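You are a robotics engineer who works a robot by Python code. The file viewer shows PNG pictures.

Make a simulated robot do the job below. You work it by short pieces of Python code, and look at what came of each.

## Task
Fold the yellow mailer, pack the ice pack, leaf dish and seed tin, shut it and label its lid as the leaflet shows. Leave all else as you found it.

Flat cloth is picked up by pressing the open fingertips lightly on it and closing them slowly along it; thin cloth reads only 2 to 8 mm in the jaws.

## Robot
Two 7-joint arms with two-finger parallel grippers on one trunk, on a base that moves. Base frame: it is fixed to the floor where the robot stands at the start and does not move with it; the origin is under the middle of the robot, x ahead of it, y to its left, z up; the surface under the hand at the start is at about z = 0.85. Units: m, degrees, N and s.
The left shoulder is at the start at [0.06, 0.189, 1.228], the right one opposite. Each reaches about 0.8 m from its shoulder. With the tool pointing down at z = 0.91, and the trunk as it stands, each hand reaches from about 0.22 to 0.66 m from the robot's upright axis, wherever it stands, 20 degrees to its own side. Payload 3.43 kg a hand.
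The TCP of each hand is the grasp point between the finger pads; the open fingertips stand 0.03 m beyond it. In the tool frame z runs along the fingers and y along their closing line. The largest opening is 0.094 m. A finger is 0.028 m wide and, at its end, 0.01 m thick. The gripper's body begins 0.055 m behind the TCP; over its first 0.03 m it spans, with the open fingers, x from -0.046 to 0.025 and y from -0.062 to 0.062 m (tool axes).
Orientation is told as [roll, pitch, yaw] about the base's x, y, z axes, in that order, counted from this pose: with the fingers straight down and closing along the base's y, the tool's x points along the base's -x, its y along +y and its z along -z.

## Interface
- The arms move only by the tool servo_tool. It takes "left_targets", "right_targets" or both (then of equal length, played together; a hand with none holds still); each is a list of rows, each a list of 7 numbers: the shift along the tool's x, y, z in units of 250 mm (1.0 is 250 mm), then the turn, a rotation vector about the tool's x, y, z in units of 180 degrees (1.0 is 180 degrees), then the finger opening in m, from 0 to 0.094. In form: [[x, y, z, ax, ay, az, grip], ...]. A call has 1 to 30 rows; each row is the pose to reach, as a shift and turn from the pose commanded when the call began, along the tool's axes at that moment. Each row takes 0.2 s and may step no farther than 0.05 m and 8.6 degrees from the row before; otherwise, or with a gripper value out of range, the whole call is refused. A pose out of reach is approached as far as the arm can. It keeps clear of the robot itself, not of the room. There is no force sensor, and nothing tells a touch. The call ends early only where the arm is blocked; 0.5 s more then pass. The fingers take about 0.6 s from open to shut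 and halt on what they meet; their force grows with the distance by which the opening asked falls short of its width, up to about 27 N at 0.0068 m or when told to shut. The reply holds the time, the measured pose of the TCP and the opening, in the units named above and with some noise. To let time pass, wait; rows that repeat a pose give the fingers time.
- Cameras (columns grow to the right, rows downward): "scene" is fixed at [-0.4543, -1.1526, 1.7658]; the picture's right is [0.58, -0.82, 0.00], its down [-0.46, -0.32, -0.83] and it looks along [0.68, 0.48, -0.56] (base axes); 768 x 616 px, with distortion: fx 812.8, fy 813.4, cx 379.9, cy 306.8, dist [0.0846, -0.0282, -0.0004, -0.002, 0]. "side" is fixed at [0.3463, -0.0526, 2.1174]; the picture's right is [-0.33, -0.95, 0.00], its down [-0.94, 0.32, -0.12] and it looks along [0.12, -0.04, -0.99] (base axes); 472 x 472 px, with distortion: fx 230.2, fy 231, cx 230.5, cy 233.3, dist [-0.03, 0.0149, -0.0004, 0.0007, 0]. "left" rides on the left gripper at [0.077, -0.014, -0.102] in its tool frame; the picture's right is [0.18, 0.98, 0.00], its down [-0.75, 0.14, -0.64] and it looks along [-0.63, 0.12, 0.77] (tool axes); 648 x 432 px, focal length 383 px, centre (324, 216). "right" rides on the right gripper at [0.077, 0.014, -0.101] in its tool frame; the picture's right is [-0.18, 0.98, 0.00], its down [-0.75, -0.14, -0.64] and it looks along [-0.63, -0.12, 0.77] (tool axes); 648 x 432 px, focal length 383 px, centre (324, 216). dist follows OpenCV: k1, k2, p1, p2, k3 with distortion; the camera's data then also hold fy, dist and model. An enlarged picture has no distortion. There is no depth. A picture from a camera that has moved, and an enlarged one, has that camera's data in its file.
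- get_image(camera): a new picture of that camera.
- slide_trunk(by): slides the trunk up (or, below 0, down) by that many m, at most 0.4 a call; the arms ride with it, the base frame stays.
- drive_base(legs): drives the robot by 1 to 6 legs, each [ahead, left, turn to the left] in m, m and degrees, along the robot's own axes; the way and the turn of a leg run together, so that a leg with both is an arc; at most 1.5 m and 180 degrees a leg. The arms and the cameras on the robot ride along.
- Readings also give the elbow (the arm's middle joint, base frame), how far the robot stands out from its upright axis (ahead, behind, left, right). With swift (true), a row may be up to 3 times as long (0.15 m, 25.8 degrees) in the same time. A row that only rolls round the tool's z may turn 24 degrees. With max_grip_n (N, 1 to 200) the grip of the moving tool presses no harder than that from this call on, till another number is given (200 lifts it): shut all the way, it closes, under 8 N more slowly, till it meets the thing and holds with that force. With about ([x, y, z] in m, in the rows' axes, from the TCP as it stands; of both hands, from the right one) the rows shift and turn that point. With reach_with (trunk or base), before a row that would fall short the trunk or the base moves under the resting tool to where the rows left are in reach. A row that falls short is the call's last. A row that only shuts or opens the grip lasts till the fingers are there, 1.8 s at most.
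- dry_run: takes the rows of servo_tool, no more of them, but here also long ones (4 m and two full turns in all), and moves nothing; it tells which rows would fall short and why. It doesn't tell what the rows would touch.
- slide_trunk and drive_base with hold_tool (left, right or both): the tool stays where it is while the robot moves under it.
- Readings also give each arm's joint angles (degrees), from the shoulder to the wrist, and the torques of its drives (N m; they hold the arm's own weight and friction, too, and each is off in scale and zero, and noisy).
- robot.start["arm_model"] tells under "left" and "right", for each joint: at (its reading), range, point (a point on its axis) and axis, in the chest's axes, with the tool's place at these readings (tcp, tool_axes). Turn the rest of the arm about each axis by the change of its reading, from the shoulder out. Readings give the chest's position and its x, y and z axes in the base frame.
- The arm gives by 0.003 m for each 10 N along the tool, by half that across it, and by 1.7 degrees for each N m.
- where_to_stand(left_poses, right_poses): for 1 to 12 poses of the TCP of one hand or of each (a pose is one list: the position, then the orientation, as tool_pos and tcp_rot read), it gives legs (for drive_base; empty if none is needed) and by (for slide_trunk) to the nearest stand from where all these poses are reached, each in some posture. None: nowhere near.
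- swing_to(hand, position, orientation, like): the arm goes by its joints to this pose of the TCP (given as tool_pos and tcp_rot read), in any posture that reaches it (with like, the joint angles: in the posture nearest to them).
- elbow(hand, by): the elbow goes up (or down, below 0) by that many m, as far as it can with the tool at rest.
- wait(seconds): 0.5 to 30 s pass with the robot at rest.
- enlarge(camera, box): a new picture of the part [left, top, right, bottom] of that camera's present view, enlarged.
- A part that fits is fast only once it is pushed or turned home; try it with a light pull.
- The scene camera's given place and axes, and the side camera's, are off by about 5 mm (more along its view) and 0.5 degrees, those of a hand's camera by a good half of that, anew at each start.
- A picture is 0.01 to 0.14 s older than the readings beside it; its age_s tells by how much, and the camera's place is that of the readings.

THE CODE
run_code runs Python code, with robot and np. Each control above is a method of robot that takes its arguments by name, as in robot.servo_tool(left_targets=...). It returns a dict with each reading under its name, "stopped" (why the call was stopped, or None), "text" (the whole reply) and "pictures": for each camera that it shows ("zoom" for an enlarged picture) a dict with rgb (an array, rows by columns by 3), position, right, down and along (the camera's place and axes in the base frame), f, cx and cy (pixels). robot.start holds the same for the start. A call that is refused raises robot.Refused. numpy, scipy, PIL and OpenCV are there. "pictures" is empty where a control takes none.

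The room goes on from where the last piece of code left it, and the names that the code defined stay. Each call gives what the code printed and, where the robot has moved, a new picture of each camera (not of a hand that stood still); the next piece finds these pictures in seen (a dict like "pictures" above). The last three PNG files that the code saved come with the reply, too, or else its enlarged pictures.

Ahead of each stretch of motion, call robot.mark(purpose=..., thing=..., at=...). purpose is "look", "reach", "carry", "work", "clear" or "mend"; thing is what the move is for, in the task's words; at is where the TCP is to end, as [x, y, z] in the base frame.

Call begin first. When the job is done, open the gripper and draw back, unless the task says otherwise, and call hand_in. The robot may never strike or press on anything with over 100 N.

Request:
begin()

```text
The code runs in /workdir/runs/start0.
t: 0.0
left_tool_pos: [0.4678, 0.2148, 1.0058]
left_tcp_rot: [0.0, 0.1, -0.1]
left_finger_gap: 0.094
left_joint angles: [3.6, 32.8, 21.9, 93.9, 0.0, 31.4, -3.6]
left_joint torques: [0.15, -14.45, -8.91, -3.89, -0.15, 0.08, -0.2]
left_elbow: [0.294, 0.2056, 1.423]
right_tool_pos: [0.332, -0.115, 1.0565]
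right_tcp_rot: [0.0, 0.2, 0.0]
right_finger_gap: 0.0942
right_joint angles: [-15.3, 9.3, 23.8, 124.0, 0.0, 22.8, 15.3]
right_joint torques: [0.14, -8.15, -7.25, -2.18, -0.22, 0.04, 0.05]
right_elbow: [0.1965, -0.1508, 1.4973]
trunk travel left (down, up): [-0.8, 0.19]
robot x, y, heading: [-0.0018, -0.0009, 0.1]
stands out: [0.513, 0.23, 0.277, 0.269]
chest position: [0.0013, 0.0008, 1.2273]
chest axes: [[1.0, 0.0, -0.0016], [0.0, 1.0, -0.0003], [0.0016, 0.0003, 1.0]]
at 0 s; pictures: scene, right, left, side
```

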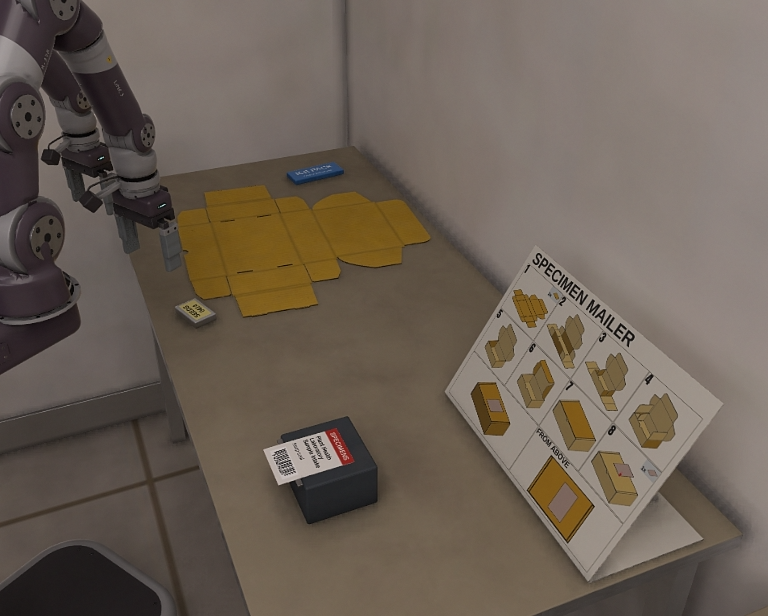

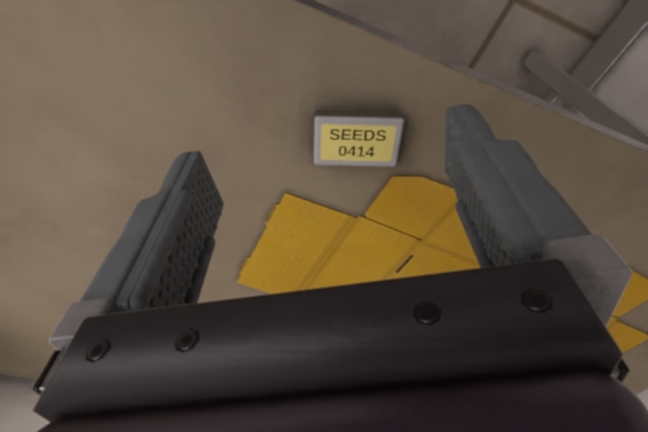

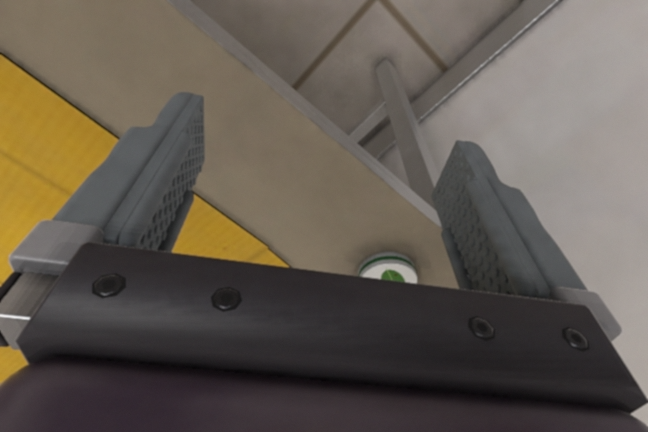

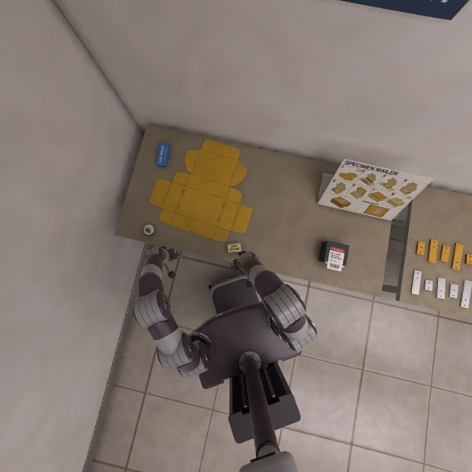

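```python
from PIL import Image
import cv2, json
print(robot.start.keys())
print(robot.start['arm_model'])
for k,v in robot.start['pictures'].items():
    print(k,{a:(b if a!='rgb' else b.shape) for a,b in v.items()})
def sv(r,name,key='zoom'):
    Image.fromarray(r['pictures'][key]['rgb']).save(name)
r=robot.enlarge(camera='scene',box=[430,230,740,600]); sv(r,'a.png'); print({a:(b if a!='rgb' else b.shape) for a,b in r['pictures']['zoom'].items()})
r=robot.enlarge(camera='side',box=[310,145,440,235]); sv(r,'b.png')
r=robot.enlarge(camera='side',box=[130,125,270,265]); sv(r,'c.png')
```

```text
dict_keys(['stopped', 'text', 't', 'left_tool_pos', 'left_tcp_rot', 'left_finger_gap', 'left_joint angles', 'left_joint torques', 'left_elbow', 'right_tool_pos', 'right_tcp_rot', 'right_finger_gap', 'right_joint angles', 'right_joint torques', 'right_elbow', 'trunk travel left (down, up)', 'robot x, y, heading', 'stands out', 'chest position', 'chest axes', 'pictures', 'arm_model'])
{'left': {'at': [3.61, 32.8, 21.93, 93.89, 0.0, 31.36, -3.61], 'range': [[-129.0, 129.0], [-18.0, 155.0], [-26.0, 95.0], [2.0, 147.0], [-164.0, 164.0], [-115.0, 55.0], [-172.0, 172.0]], 'point': [[0.0582, 0.1885, -0.0995], [0.0581, 0.1885, 0.0005], [0.1437, 0.1939, 0.1341], [0.2929, 0.2033, 0.1977], [0.3676, 0.208, 0.142], [0.4634, 0.2141, -0.0149], [0.4635, 0.2141, -0.0849]], 'axis': [[-0.0016, -0.0003, 1.0], [-0.063, 0.998, 0.0002], [-0.063, 0.998, 0.0002], [-0.063, 0.998, 0.0002], [-0.521, -0.033, 0.8529], [-0.063, 0.998, 0.0002], [-0.002, -0.0003, 1.0]], 'slides': [False, False, False, False, False, False, False], 'tcp': [0.4638, 0.2141, -0.2199], 'tool_axes': [[-1.0, 0.0001, -0.002], [0.0, 1.0, 0.0003], [0.002, 0.0003, -1.0]]}, 'right': {'at': [-15.26, 9.34, 23.78, 123.99, -0.02, 22.85, 15.28], 'range':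 [[-129.0, 129.0], [-18.0, 155.0], [-26.0, 95.0], [2.0, 147.0], [-164.0, 164.0], [-115.0, 55.0], [-172.0, 172.0]], 'point': [[0.0582, -0.1892, -0.0996], [0.0581, -0.1892, 0.0004], [0.0827, -0.1824, 0.1571], [0.1942, -0.152, 0.2713], [0.2576, -0.1347, 0.2052], [0.3269, -0.1158, 0.0358], [0.3271, -0.1158, -0.0342]], 'axis': [[0.0016, 0.0003, -1.0], [-0.2633, 0.9647, -0.0001], [-0.2633, 0.9647, -0.0001], [-0.2633, 0.9647, -0.0001], [0.3766, 0.1026, -0.9207], [-0.2636, 0.9646, -0.0003], [0.0022, 0.0003, -1.0]], 'slides': [False, False, False, False, False, False, False], 'tcp': [0.3273, -0.1158, -0.1692], 'tool_axes': [[-1.0, -0.0001, -0.0022], [-0.0001, 1.0, 0.0003], [0.0022, 0.0003, -1.0]]}}
scene {'position': array([-0.4543, -1.1526,  1.7658]), 'right': array([ 0.577 , -0.8168,  0.    ]), 'down': array([-0.4559, -0.322 , -0.8297]), 'along': array([ 0.6777,  0.4787, -0.5582]), 'f': 812.8, 'cx': 379.9, 'cy': 306.8, 'fy': 813.4, 'dist': array([ 0.0846, -0.0282, -0.0004, -0.002 ,  0.    ]), 'model': 'radial', 'age_s': 0.034, 'rgb': (616, 768, 3)}
right {'position': array([ 0.2525, -0.099 ,  1.1591]), 'right': array([ 1.852e-01,  9.827e-01, -7.000e-04]), 'down': array([ 0.7541, -0.1417,  0.6413]), 'along': array([ 0.6301, -0.1192, -0.7673]), 'f': 382.9, 'cx': 324.0, 'cy': 216.0, 'age_s': 0.054, 'rgb': (432, 648, 3)}
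left {'position': array([0.3876, 0.2006, 1.1077]), 'right': array([-1.838e-01,  9.830e-01,  4.000e-04]), 'down': array([0.7538, 0.1406, 0.6419]), 'along': array([ 0.6309,  0.1183, -0.7668]), 'f': 382.9, 'cx': 324.0, 'cy': 216.0, 'age_s': 0.045, 'rgb': (432, 648, 3)}
side {'position': array([ 0.3463, -0.0526,  2.1174]), 'right': array([-0.3263, -0.9453,  0.    ]), 'down': array([-0.938 ,  0.3238, -0.1236]), 'along': array([ 0.1168, -0.0403, -0.9923]), 'f': 230.2, 'cx': 230.5, 'cy': 233.3, 'fy': 231.0, 'dist': array([-0.03  ,  0.0149, -0.0004,  0.0007,  0.    ]), 'model': 'radial', 'age_s': 0.026, 'rgb': (472, 472, 3)}
{'position': array([-0.4543, -1.1526,  1.7658]), 'right': array([ 0.577 , -0.8168,  0.    ]), 'down': array([-0.4559, -0.322 , -0.8297]), 'along': array([ 0.6777,  0.4787, -0.5582]), 'f': 1361.4, 'cx': 123.7, 'cy': 128.3, 'age_s': 0.034, 'rgb': (614, 768, 3)}
at 0 s; pictures: a.png, b.png, c.png
```

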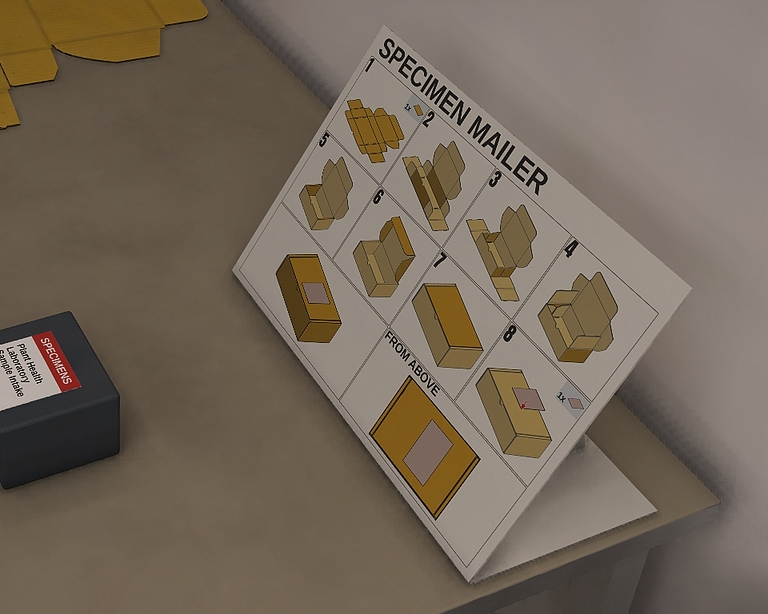

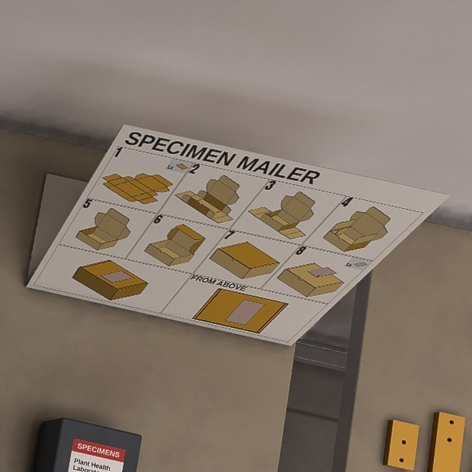

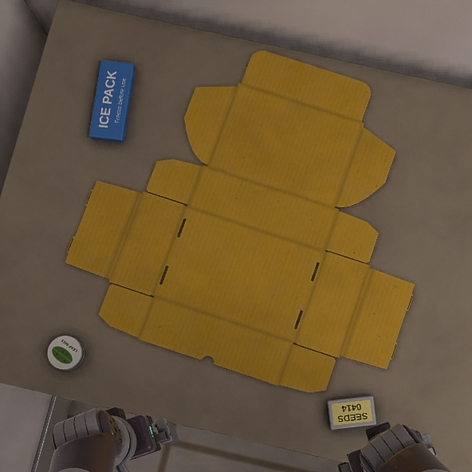

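```python
def ray(p,u,v):
    if 'dist' in p and p.get('dist') is not None:
        K=np.array([[p['f'],0,p['cx']],[0,p.get('fy',p['f']),p['cy']],[0,0,1.]])
        q=cv2.undistortPoints(np.array([[[u,v]]],float),K,np.array(p['dist'],float))[0,0]
    else:
        q=[(u-p['cx'])/p['f'],(v-p['cy'])/p.get('fy',p['f'])]
    d=q[0]*np.array(p['right'])+q[1]*np.array(p['down'])+np.array(p['along'])
    return np.array(p['position'],float),d/np.linalg.norm(d)
def onz(p,u,v,z):
    o,d=ray(p,u,v); return o+d*(z-o[2])/d[2]
def proj(p,P):
    P=np.atleast_2d(np.array(P,float))-np.array(p['position'])
    R=np.array([p['right'],p['down'],p['along']]); Q=P@np.linalg.inv(R)
    x=Q[:,0]/Q[:,2]; y=Q[:,1]/Q[:,2]
    if 'dist' in p and p.get('dist') is not None:
        k1,k2,p1,p2,k3=p['dist']; r2=x*x+y*y; k=1+k1*r2+k2*r2**2+k3*r2**3
        x,y=x*k+2*p1*x*y+p2*(r2+2*x*x), y*k+p1*(r2+2*y*y)+2*p2*x*y
    return np.stack([p['f']*x+p['cx'],p.get('fy',p['f'])*y+p['cy']],1)
def tri(*obs):
    A=np.zeros((3,3));b=np.zeros(3);rs=[]
    for p,u,v in obs:
        o,d=ray(p,u,v);M=np.eye(3)-np.outer(d,d);A+=M;b+=M@o;rs.append((o,M))
    X=np.linalg.solve(A,b)
    return X,[float(np.linalg.norm(M@(X-o))) for o,M in rs]
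def Z(cam,box,name=None):
    p=robot.enlarge(camera=cam,box=list(box))['pictures']['zoom']
    if name: Image.fromarray(p['rgb']).save(name)
    return p
np.set_printoptions(precision=4,suppress=True,linewidth=160)
p0=Z('scene',[430,230,740,600]); p1=Z('side',[310,145,440,235])
c0=[(385,25),(692,289),(471,582),(232,271)]; c1=[(124,125),(449,195),(291,346),(26,286)]
LC=[]
for a,b in zip(c0,c1):
    X,e=tri((p0,*a),(p1,*b)); LC.append(X); print(X,e)
LC=np.array(LC)
def rectify(ps,O,U,V,W,H):
    uu,vv=np.meshgrid((np.arange(W)+.5)/W,(np.arange(H)+.5)/H)
    P=O+uu.reshape(-1,1)*U+vv.reshape(-1,1)*V
    out=np.zeros((H,W,3),np.uint8);best=np.zeros((H,W))
    for p in ps:
        q=proj(p,P).reshape(H,W,2).astype(np.float32)
        im=cv2.remap(p['rgb'],q[...,0],q[...,1],cv2.INTER_CUBIC)
        h,w=p['rgb'].shape[:2]
        m=np.minimum(np.minimum(q[...,0],w-1-q[...,0]),np.minimum(q[...,1],h-1-q[...,1]))
        s=m>best; out[s]=im[s]; best[s]=m[s]
    return out
ps=[Z('scene',[x,y,x+128,y+103]) for x in range(440,730,100) for y in range(240,580,80)]
im=rectify(ps,LC[0],LC[1]-LC[0],LC[3]-LC[0],2000,1400)
im=np.clip(im.astype(float)*1.5,0,255).astype(np.uint8)
Image.fromarray(im[150:950,:1050]).save('a.png');Image.fromarray(im[150:950,950:]).save('b.png');Image.fromarray(im[880:]).resize((1400,364)).save('c.png')
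```

```text
[ 0.6191 -0.6998  1.1188] [0.0012950517651457488, 0.001295051765145609]
[ 0.3984 -1.0537  1.1178] [0.0009423122244565371, 0.0009423122244559439]
[ 0.2715 -0.9744  0.8617] [0.003066792036610138, 0.003066792036610121]
[ 0.4936 -0.6189  0.8601] [0.0007841391257954695, 0.000784139125795607]
Traceback (most recent call last):
  File "code2", line 48, in <module>
    ps=[Z('scene',[x,y,x+128,y+103]) for x in range(440,730,100) for y in range(240,580,80)]
        ~^^^^^^^^^^^^^^^^^^^^^^^^^^^
  File "code2", line 27, in Z
    p=robot.enlarge(camera=cam,box=list(box))['pictures']['zoom']
      ~~~~~~~~~~~~~^^^^^^^^^^^^^^^^^^^^^^^^^^
Refused: 663 is not a number from 0 to 616
at 0 s; pictures: 008_zoom.png, 009_zoom.png, 010_zoom.png
```

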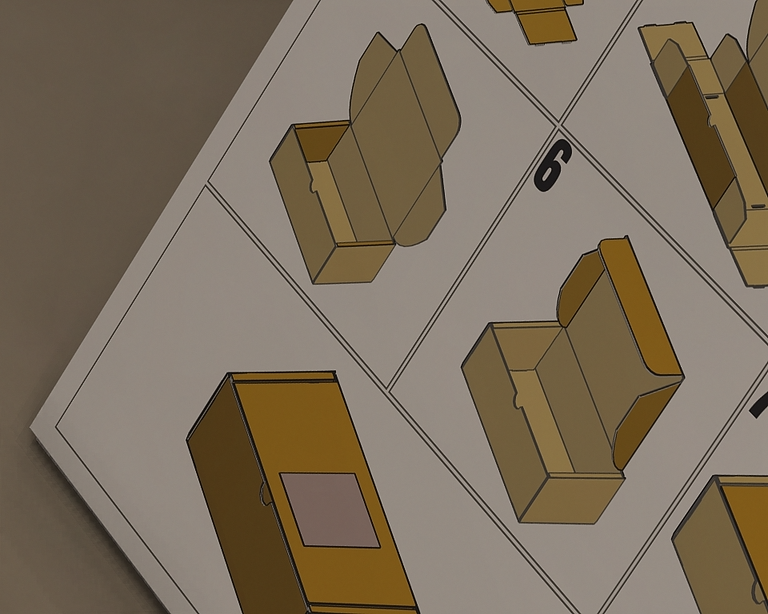

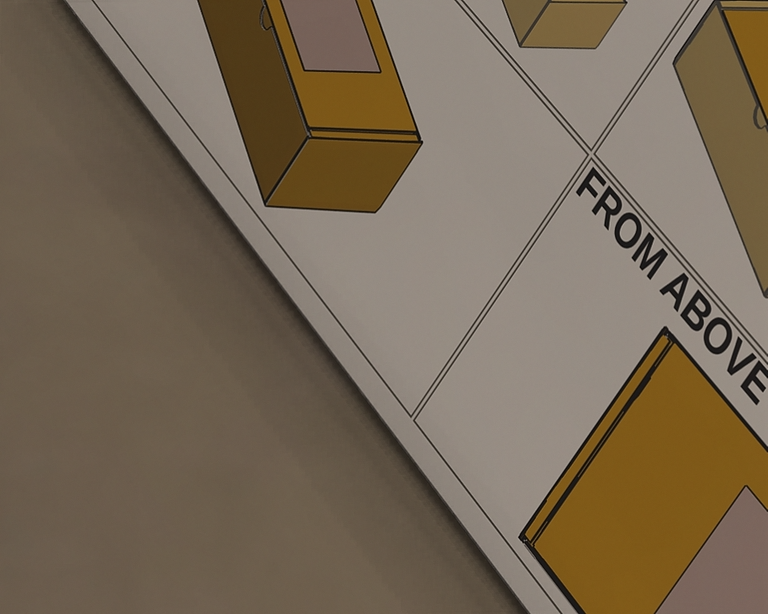

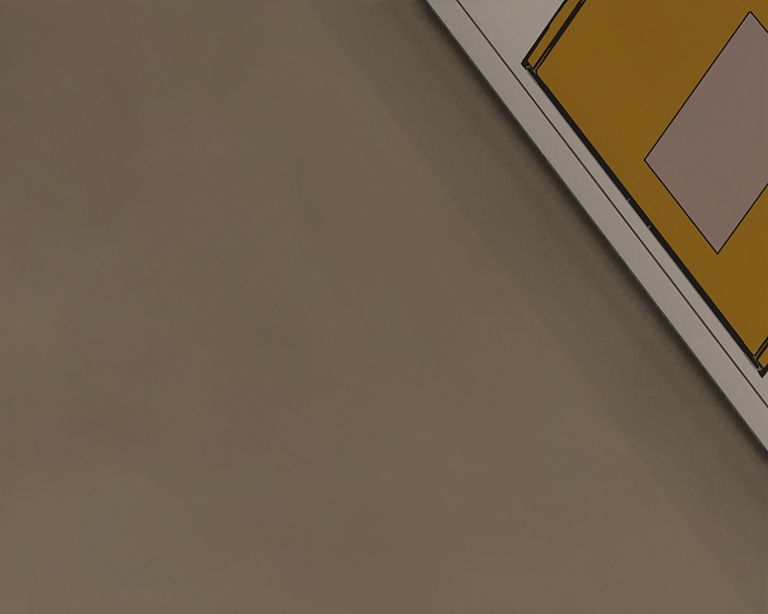

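```python
ps=[Z('scene',[x,y,x+128,y+103]) for x in (440,540,635) for y in (240,320,400,480)]
im=rectify(ps,LC[0],LC[1]-LC[0],LC[3]-LC[0],2000,1400)
im=np.clip(im.astype(float)*1.5,0,255).astype(np.uint8)
Image.fromarray(im[150:950,:1050]).save('a.png');Image.fromarray(im[150:950,950:]).save('b.png');Image.fromarray(im[880:]).resize((1400,364)).save('c.png')
leaf=im
```

```text
at 0 s; pictures: a.png, b.png, c.png
```

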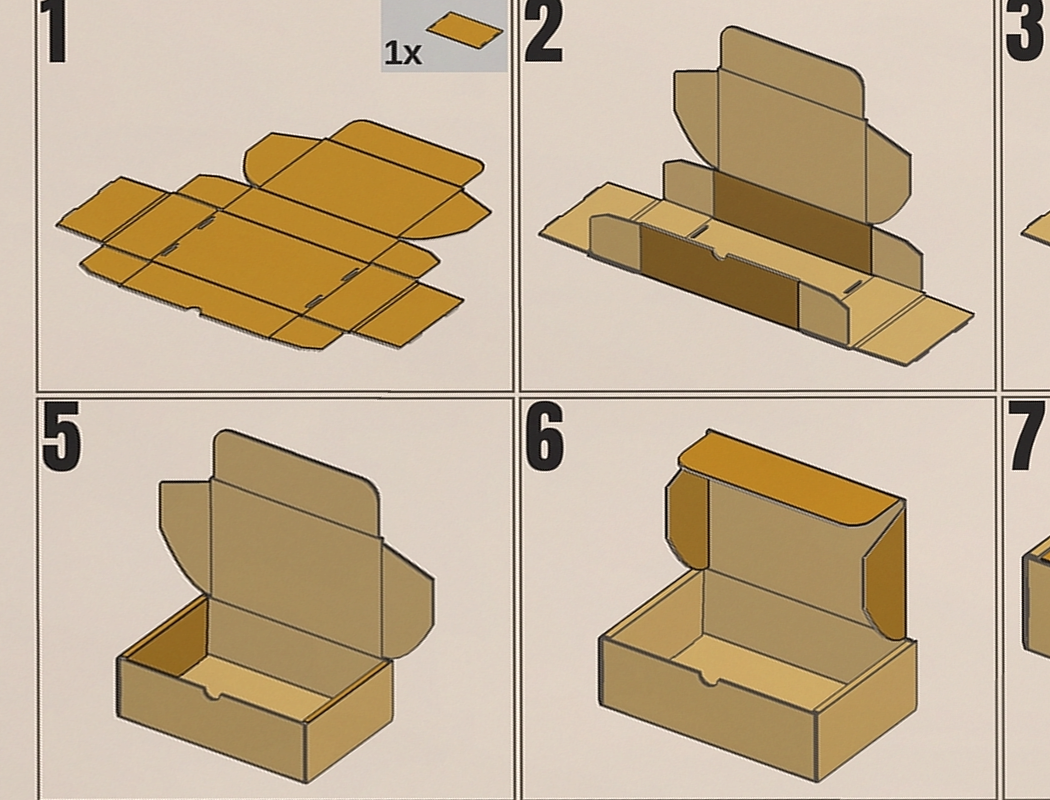

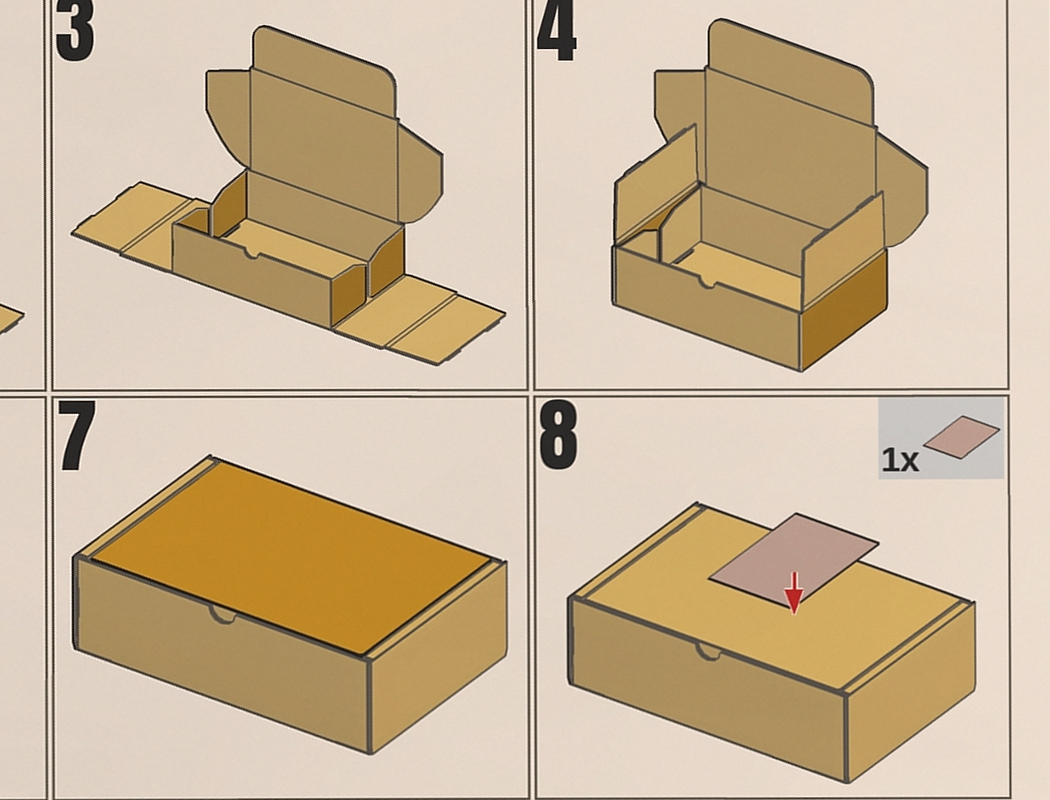

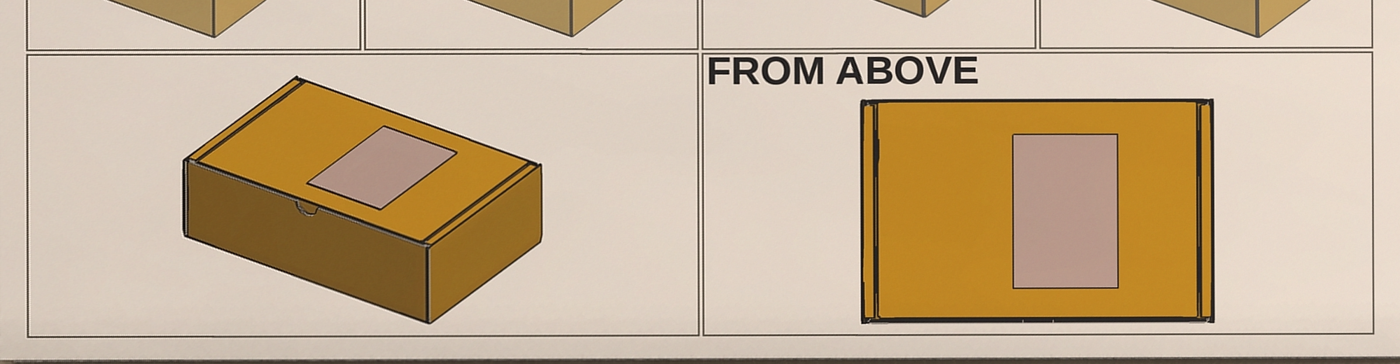

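```python
pS=Z('side',[140,130,260,250]); pC=Z('scene',[165,150,440,335])
Image.fromarray(pS['rgb']).resize((944,944),Image.LANCZOS).save('a.png'); Image.fromarray(pC['rgb']).save('b.png')
Z('scene',[255,405,395,530],'c.png')
```

```text
at 0 s; pictures: a.png, b.png, c.png
```

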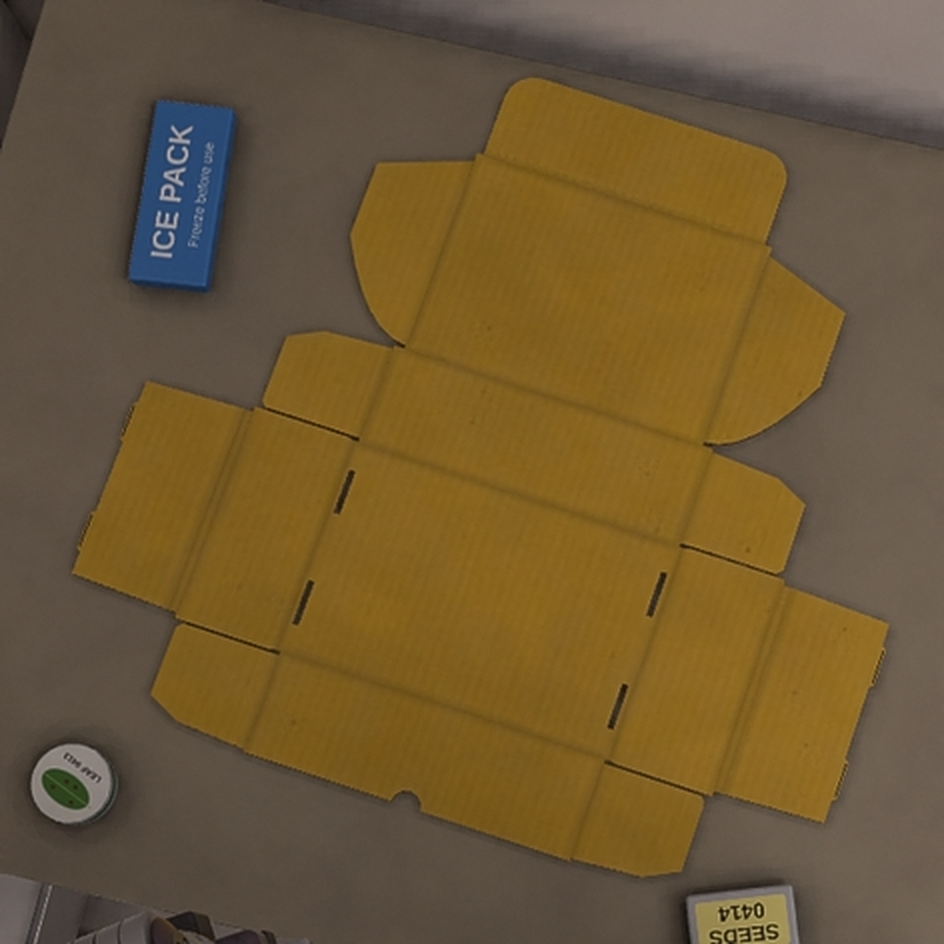

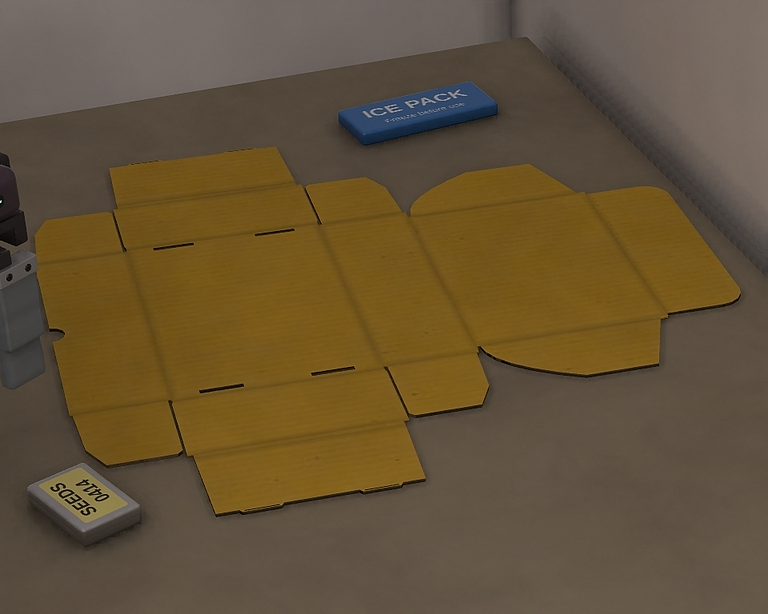

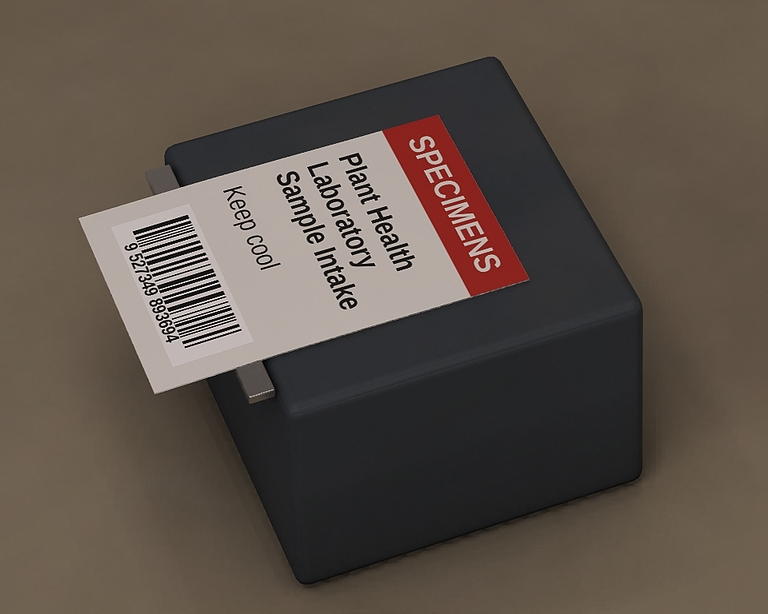

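```python
pairs={'slotBL':((344.5,491.5),(274,232)),'slotFL':((304,602),(173,246)),'slotBR':((657,594),(333,371)),'slotFR':((618,706),(222,388)),
'innerR_back':((889,624),(426,479)),'innerR_front':((826,823),(217,514)),'innerL_back':((146,381),(277,147)),'innerL_front':((72,573),(110,168)),
'dustR':((845,313),(659,363)),'dustL':((378,163),(529,164)),'tuckR':((770,245),(667,316))}
for k,(a,b) in pairs.items():
    X,e=tri((pS,(a[0]+.5)/2-.5,(a[1]+.5)/2-.5),(pC,*b)); print(k,X,np.round(e,4), onz(pS,(a[0]+.5)/2-.5,(a[1]+.5)/2-.5,0.853)[:2],onz(pC,*b,0.853)[:2])
print({k:v for k,v in pS.items() if k!='rgb'})
```

```text
slotBL [0.8008 0.0719 0.8621] [0.0004 0.0004] [0.8044 0.0726] [0.813  0.0844]
slotFL [0.7325 0.1239 0.8624] [0.0004 0.0004] [0.7357 0.1249] [0.7444 0.1373]
slotBR [ 0.6568 -0.1171  0.8604] [0.0003 0.0003] [ 0.6584 -0.1172] [ 0.6662 -0.1087]
slotFR [ 0.5888 -0.0647  0.8606] [0.0005 0.0005] [ 0.5899 -0.0645] [ 0.598  -0.0558]
innerR_back [ 0.5827 -0.2674  0.8587] [0.0009 0.0009] [ 0.583  -0.2678] [ 0.5902 -0.2622]
innerR_front [ 0.4623 -0.177   0.8601] [0.0012 0.0012] [ 0.462  -0.1769] [ 0.4707 -0.1699]
innerL_back [0.9275 0.183  0.8613] [0.0001 0.0001] [0.9312 0.1847] [0.9403 0.1953]
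innerL_front [0.8073 0.2743 0.8624] [0. 0.] [0.8108 0.2768] [0.8205 0.2892]
dustR [ 0.811  -0.3149  0.8604] [0.0005 0.0005] [ 0.8133 -0.316 ] [ 0.822  -0.3082]
dustL [ 1.0308 -0.027   0.8623] [0.0004 0.0004] [ 1.0362 -0.027 ] [ 1.0456 -0.0153]
tuckR [ 0.8771 -0.2794  0.8603] [0.0007 0.0007] [ 0.8808 -0.2812] [ 0.8869 -0.2722]
{'position': array([ 0.3463, -0.0526,  2.1174]), 'right': array([-0.3263, -0.9453,  0.    ]), 'down': array([-0.938 ,  0.3238, -0.1236]), 'along': array([ 0.1168, -0.0403, -0.9923]), 'f': 897.9, 'cx': 356.5, 'cy': 406.0, 'age_s': 0.026}
at 0 s; pictures: none, as the robot has not moved
```

```python
from PIL import ImageDraw
TH=np.radians(-37.3); C0=np.array([0.6947,0.0035,0.861])
def ax(th): return np.array([np.cos(th),np.sin(th),0]),np.array([-np.sin(th),np.cos(th),0])
EU,EV=ax(TH)
def ortho(ps,u0,u1,v0,v1,z,ppm=2000,C=None,th=None,grid=0.02,gain=1.4):
    C=C0 if C is None else C; eu,ev=ax(TH if th is None else th)
    W=int((v1-v0)*ppm);H=int((u1-u0)*ppm)
    O=np.array([C[0],C[1],z])+eu*u1+ev*v1
    im=rectify(ps,O,-ev*(v1-v0),-eu*(u1-u0),W,H)
    im=Image.fromarray(np.clip(im*float(gain),0,255).astype(np.uint8)); d=ImageDraw.Draw(im,'RGBA')
    if grid:
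        for u in np.arange(np.ceil(u0/grid),u1/grid)*grid:
            y=(u1-u)*ppm; d.line([(0,y),(W,y)],fill=(0,255,255,50)); d.text((2,y-10),'%d'%round(u*1000),fill=(255,255,255))
        for v in np.arange(np.ceil(v0/grid),v1/grid)*grid:
            x=(v1-v)*ppm; d.line([(x,0),(x,H)],fill=(0,255,255,50)); d.text((x+2,2),'%d'%round(v*1000),fill=(255,255,255))
    return im
psS=[Z('side',[x,y,x+78,y+78]) for x in (120,185) for y in (120,185)]
ortho(psS,-0.24,0.44,-0.34,0.38,0.861,ppm=1800).save('a.png')
psC=[Z('scene',[x,y,x+128,y+103]) for x in (160,250,330) for y in (160,235)]
ortho(psC,-0.24,0.44,-0.34,0.38,0.861,ppm=1800).save('b.png')
pW=Z('side',[90,100,420,430])
ortho([pW],-1.2,0.6,-1.3,0.8,0.858,ppm=500,grid=0.1).save('c.png')
```

```text
at 0 s; pictures: a.png, b.png, c.png
```

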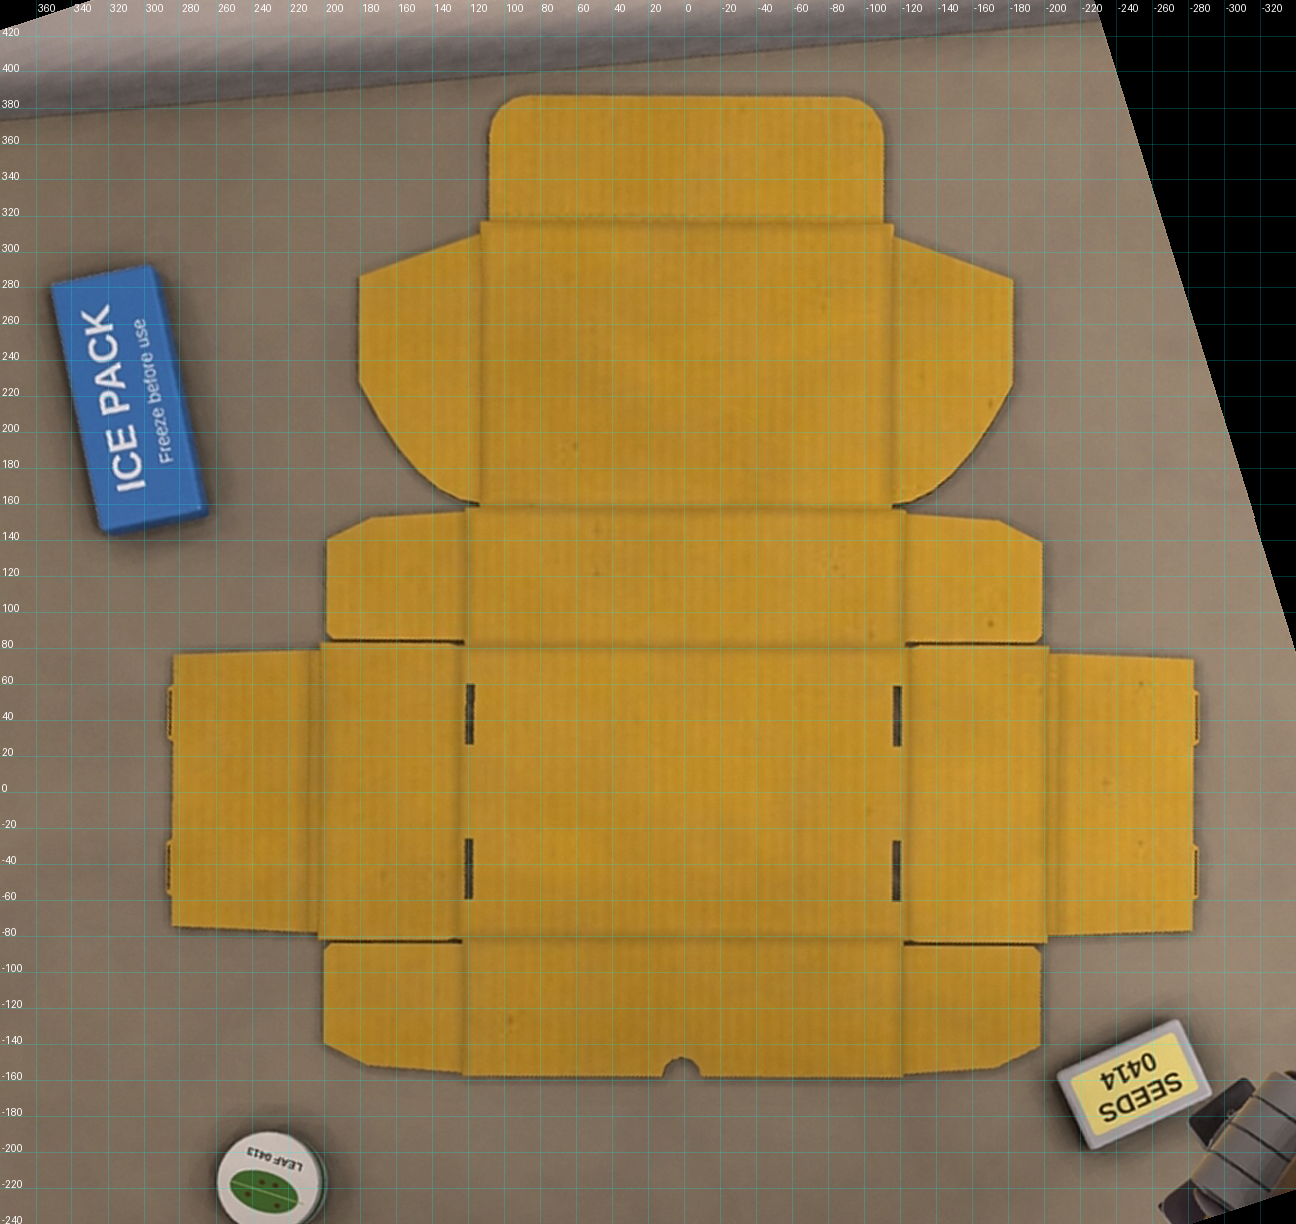

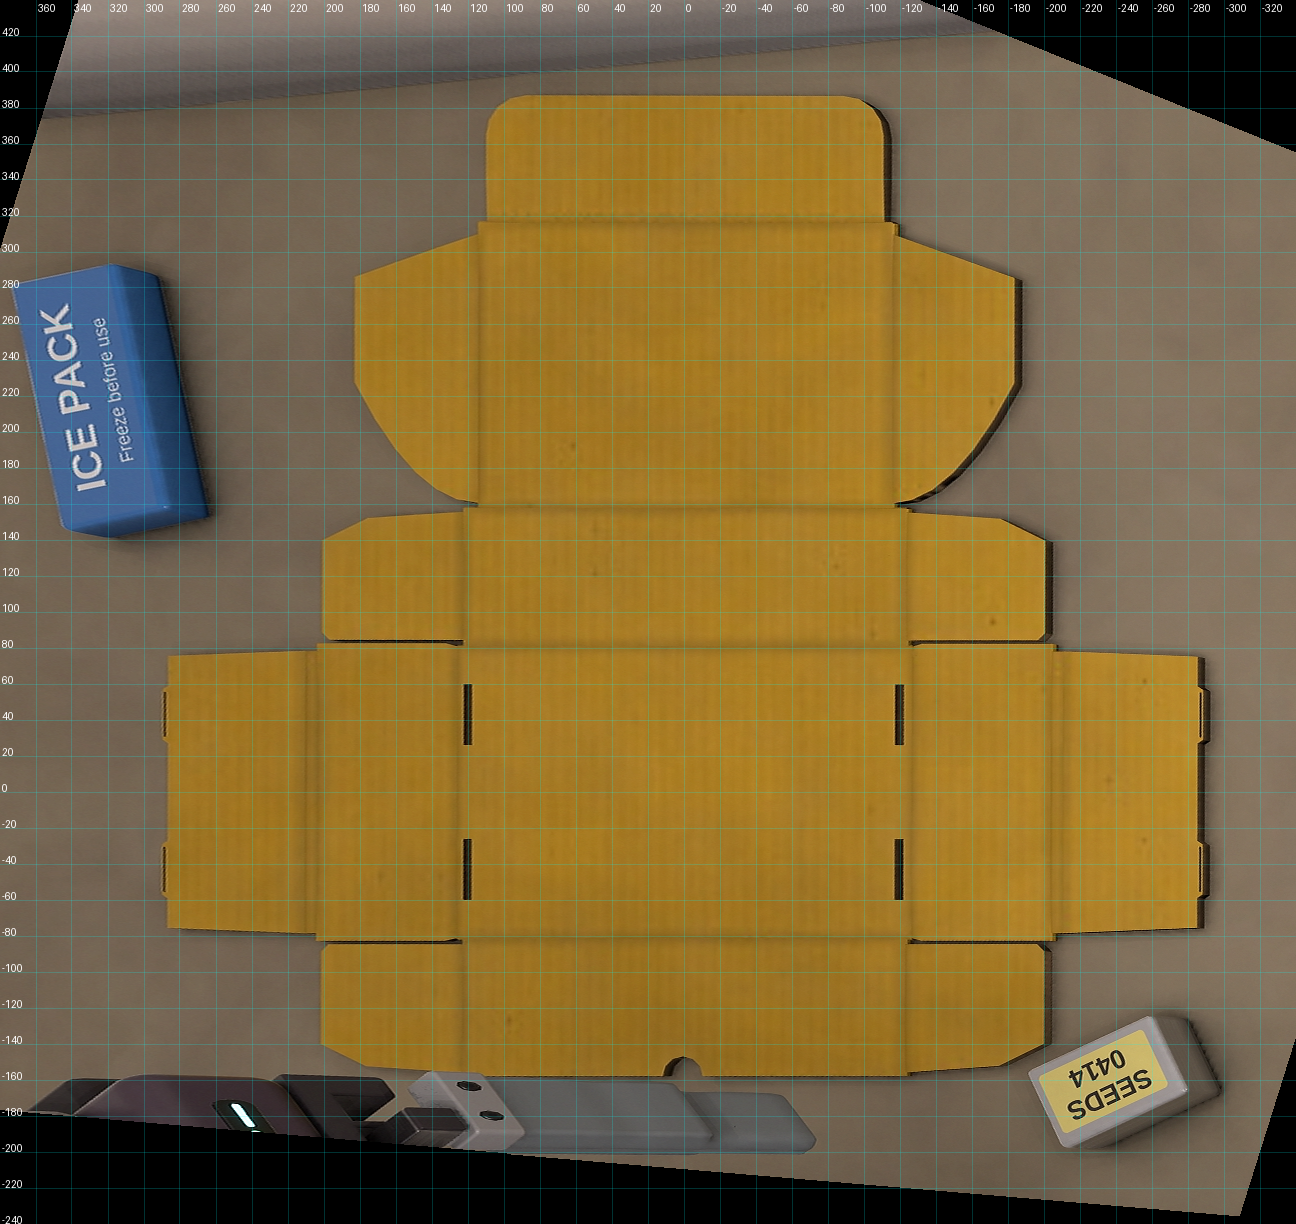

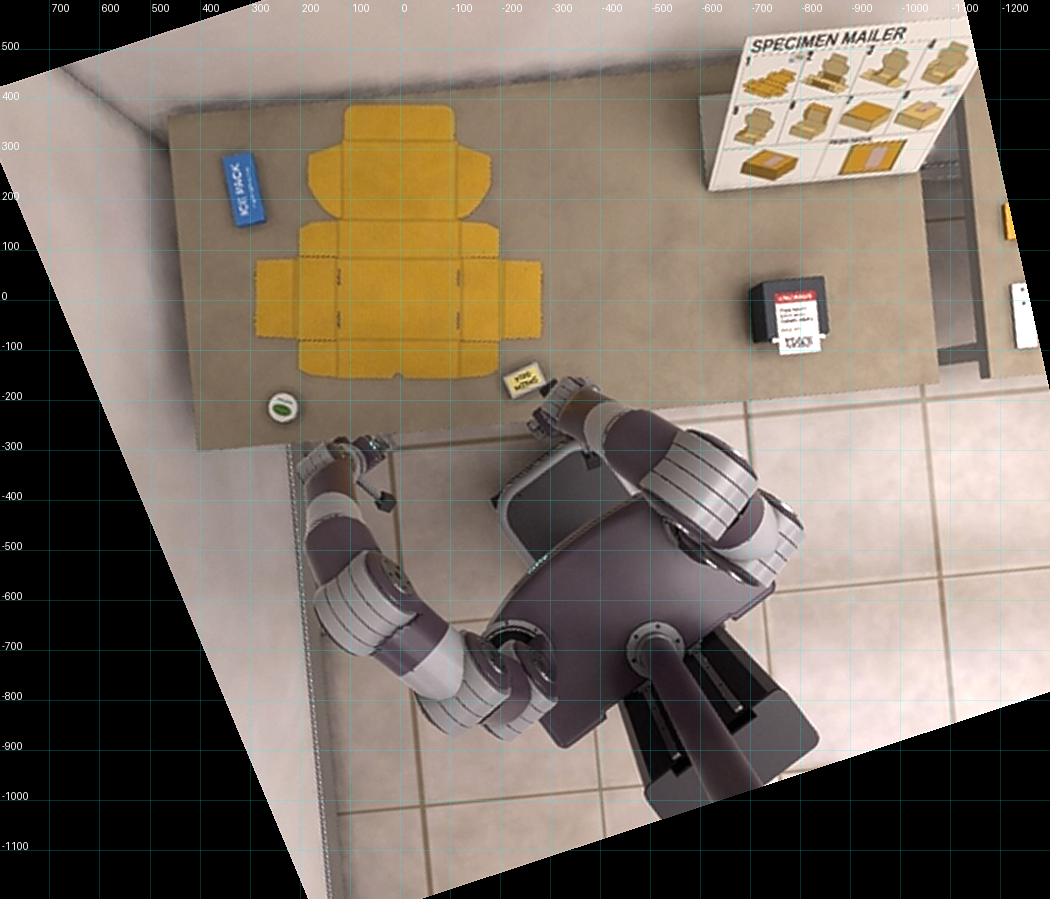

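```python
Z('scene',[75,165,215,285],'a.png'); Z('right',[410,85,560,235],'b.png'); Z('scene',[0,200,400,616],'c.png')
```

```text
at 0 s; pictures: a.png, b.png, c.png
```

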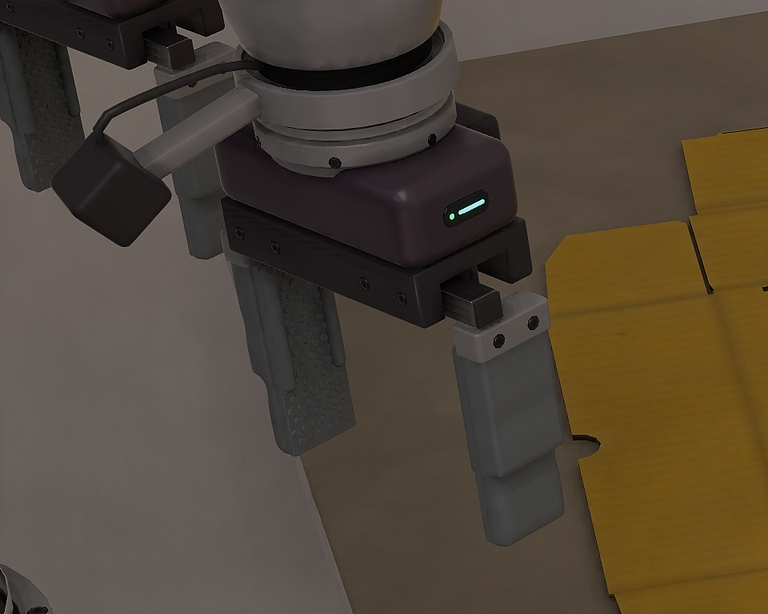

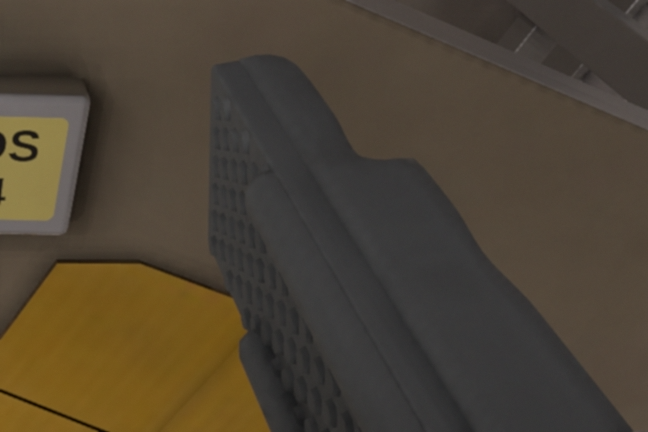

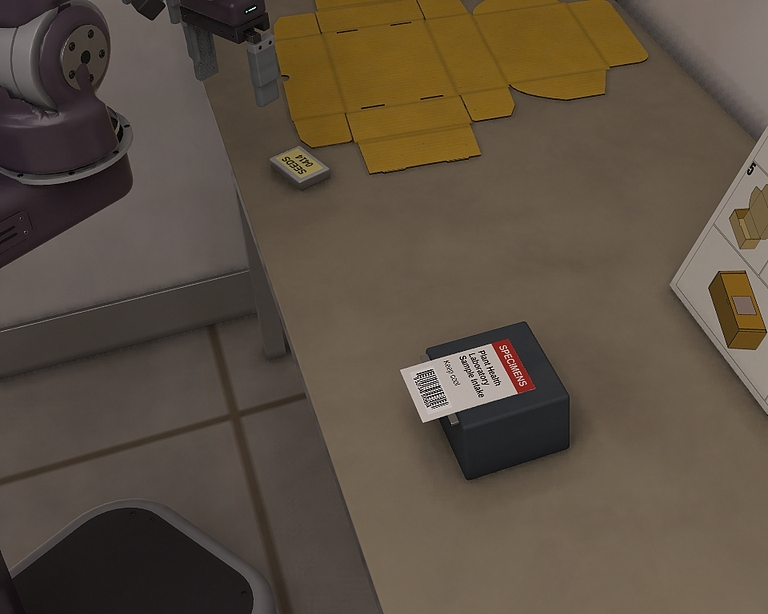

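```python
Z('scene',[215,255,330,325],'a.png'); Z('right',[220,160,440,300],'b.png'); Z('side',[150,230,330,460],'c.png')
```

```text
at 0 s; pictures: a.png, b.png, c.png
```

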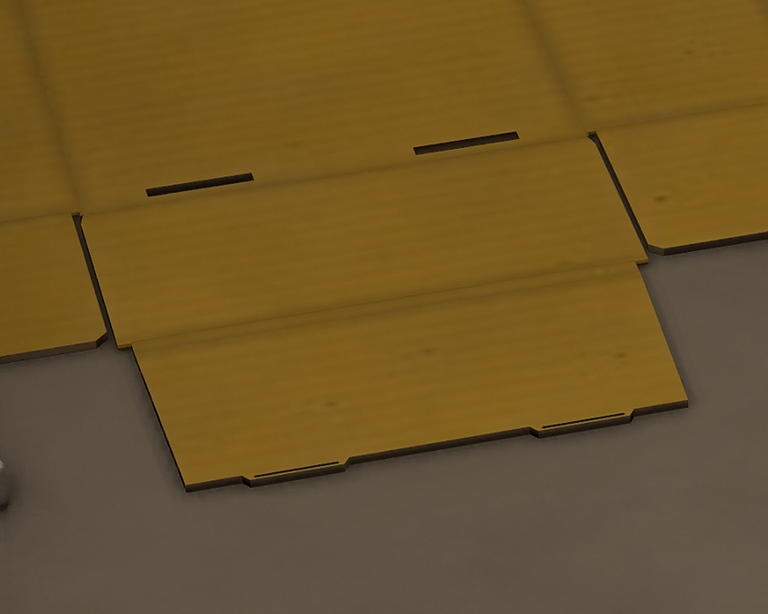

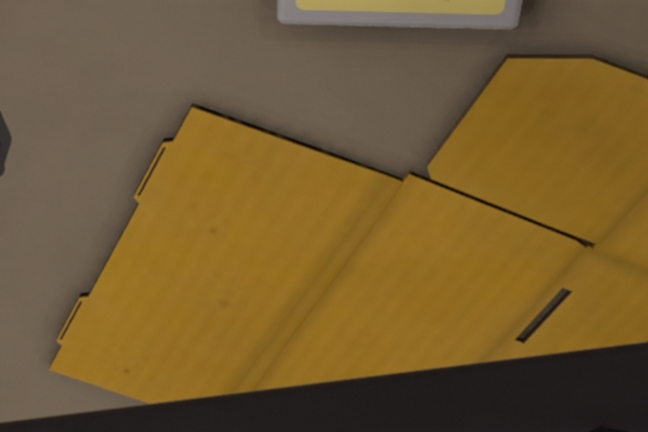

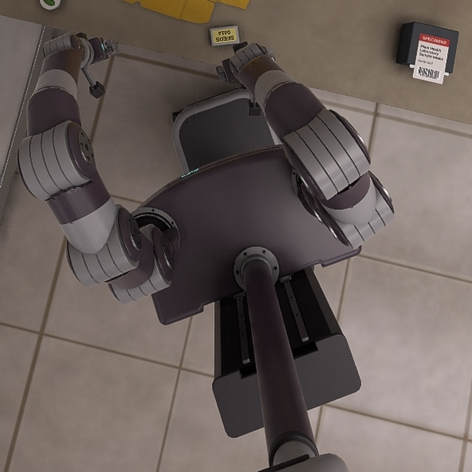

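```python
from scipy.spatial.transform import Rotation as Rot, Slerp
from scipy.optimize import least_squares
S0=robot.start; AM=S0['arm_model']
R0=np.diag([-1.,1,-1])
def rpy2R(r): return Rot.from_euler('xyz',r,degrees=True).as_matrix()@R0
def R2rpy(R): return Rot.from_matrix(R@R0.T).as_euler('xyz',degrees=True)
def fkc(h,q,allp=False):
    m=AM[h];R=np.eye(3);t=np.zeros(3);pts=[]
    for i in range(7):
        a=np.array(m['axis'][i]);a=a/np.linalg.norm(a);p=np.array(m['point'][i])
        pts.append(R@p+t)
        Ri=Rot.from_rotvec(a*np.radians(q[i]-m['at'][i])).as_matrix()
        t=R@(p-Ri@p)+t;R=R@Ri
    P=R@np.array(m['tcp'])+t;RR=R@np.array(m['tool_axes']).T
    return (P,RR,np.array(pts)) if allp else (P,RR)
for h in ('left','right'):
    P,RR=fkc(h,S0[h+'_joint angles']); A=np.array(S0['chest axes']).T
    print(h,A@P+S0['chest position'],S0[h+'_tool_pos'],R2rpy(A@RR),S0[h+'_tcp_rot'])
def toB(P):
    d=np.array(P,float)-C0; return np.array([d@EU,d@EV,P[2]])
sc=S0['pictures']['scene'];sd=S0['pictures']['side']
# table corners
for n,a,b in [('tableBL',(355,146),(147,125))]:
    X,e=tri((sc,*a),(sd,*b));print(n,toB(X),e)
for n,b in [('tableFL',(115,235)),('tableFR',(381,295))]: print(n,toB(onz(sd,*b,0.858)))
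print('wall floor',[toB(onz(sd,*b,0.0)) for b in [(143,249),(84,468)]],[toB(onz(sc,*b,0.0)) for b in [(2,452),(160,412)]])
print('leg',toB(onz(sc,180,441,0)))
pR=S0['pictures']['right']
pz=Z('right',[220,160,440,300])
for n,a,b in [('innerR_front',(193,106),(217,514)),('innerR_back',(50,370),(426,479)),('slotFR',(544,315),(222,388))]:
    X,e=tri((pz,*a),(pC,*b));print(n,toB(X),e,toB(onz(pz,*a,0.861)),toB(onz(pz,*a,0.853)))
for z in (0.2,0.3,0.4):
    print(z,[onz(sd,*b,z) for b in [(210,290),(250,278)]],[onz(sc,*b,z) for b in [(70,543),(165,590)]])
```

```text
left [0.4647 0.2148 1.0067] [0.4678, 0.2148, 1.0058] [-0.0013 -0.003  -0.0029] [0.0, 0.1, -0.1]
right [ 0.3284 -0.1148  1.0577] [0.332, -0.115, 1.0565] [ 0.0233 -0.0902  0.0073] [0.0, 0.2, 0.0]
tableBL [0.3649 0.4644 0.8577] [0.0030486078797931295, 0.0030486078797931668]
tableFL [-0.3042  0.3993  0.858 ]
tableFR [-0.1577 -1.0815  0.858 ]
wall floor [array([-0.3844,  0.5489,  0.    ]), array([-2.2406,  0.3722,  0.    ])] [array([-0.7522,  0.4798,  0.    ]), array([-0.2886,  0.5191,  0.    ])]
leg [-0.2415  0.3621  0.    ]
innerR_front [-0.0746 -0.2837  0.8593] [0.0006034254820873555, 0.0006034254820871407] [-0.0765 -0.2844  0.861 ] [-0.0707 -0.2826  0.853 ]
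innerR_back [ 0.0757 -0.2833  0.8581] [0.0007557826220012033, 0.0007557826220009052] [ 0.0711 -0.2843  0.861 ] [ 0.0808 -0.2826  0.853 ]
slotFR [-0.044  -0.1241  0.8623] [0.0018423126702578714, 0.0018423126702580106] [-0.0451 -0.1249  0.861 ] [-0.0385 -0.1189  0.853 ]
0.2 [array([0.1872, 0.1795, 0.2   ]), array([ 0.1715, -0.1615,  0.2   ])] [array([0.1997, 0.2112, 0.2   ]), array([ 0.2356, -0.0738,  0.2   ])]
0.3 [array([0.1955, 0.1674, 0.3   ]), array([ 0.1806, -0.1558,  0.3   ])] [array([0.1579, 0.1241, 0.3   ]), array([ 0.1916, -0.1427,  0.3   ])]
0.4 [array([0.2038, 0.1553, 0.4   ]), array([ 0.1897, -0.1501,  0.4   ])] [array([0.1161, 0.037 , 0.4   ]), array([ 0.1475, -0.2116,  0.4   ])]
at 0 s; pictures: 043_zoom.png
```

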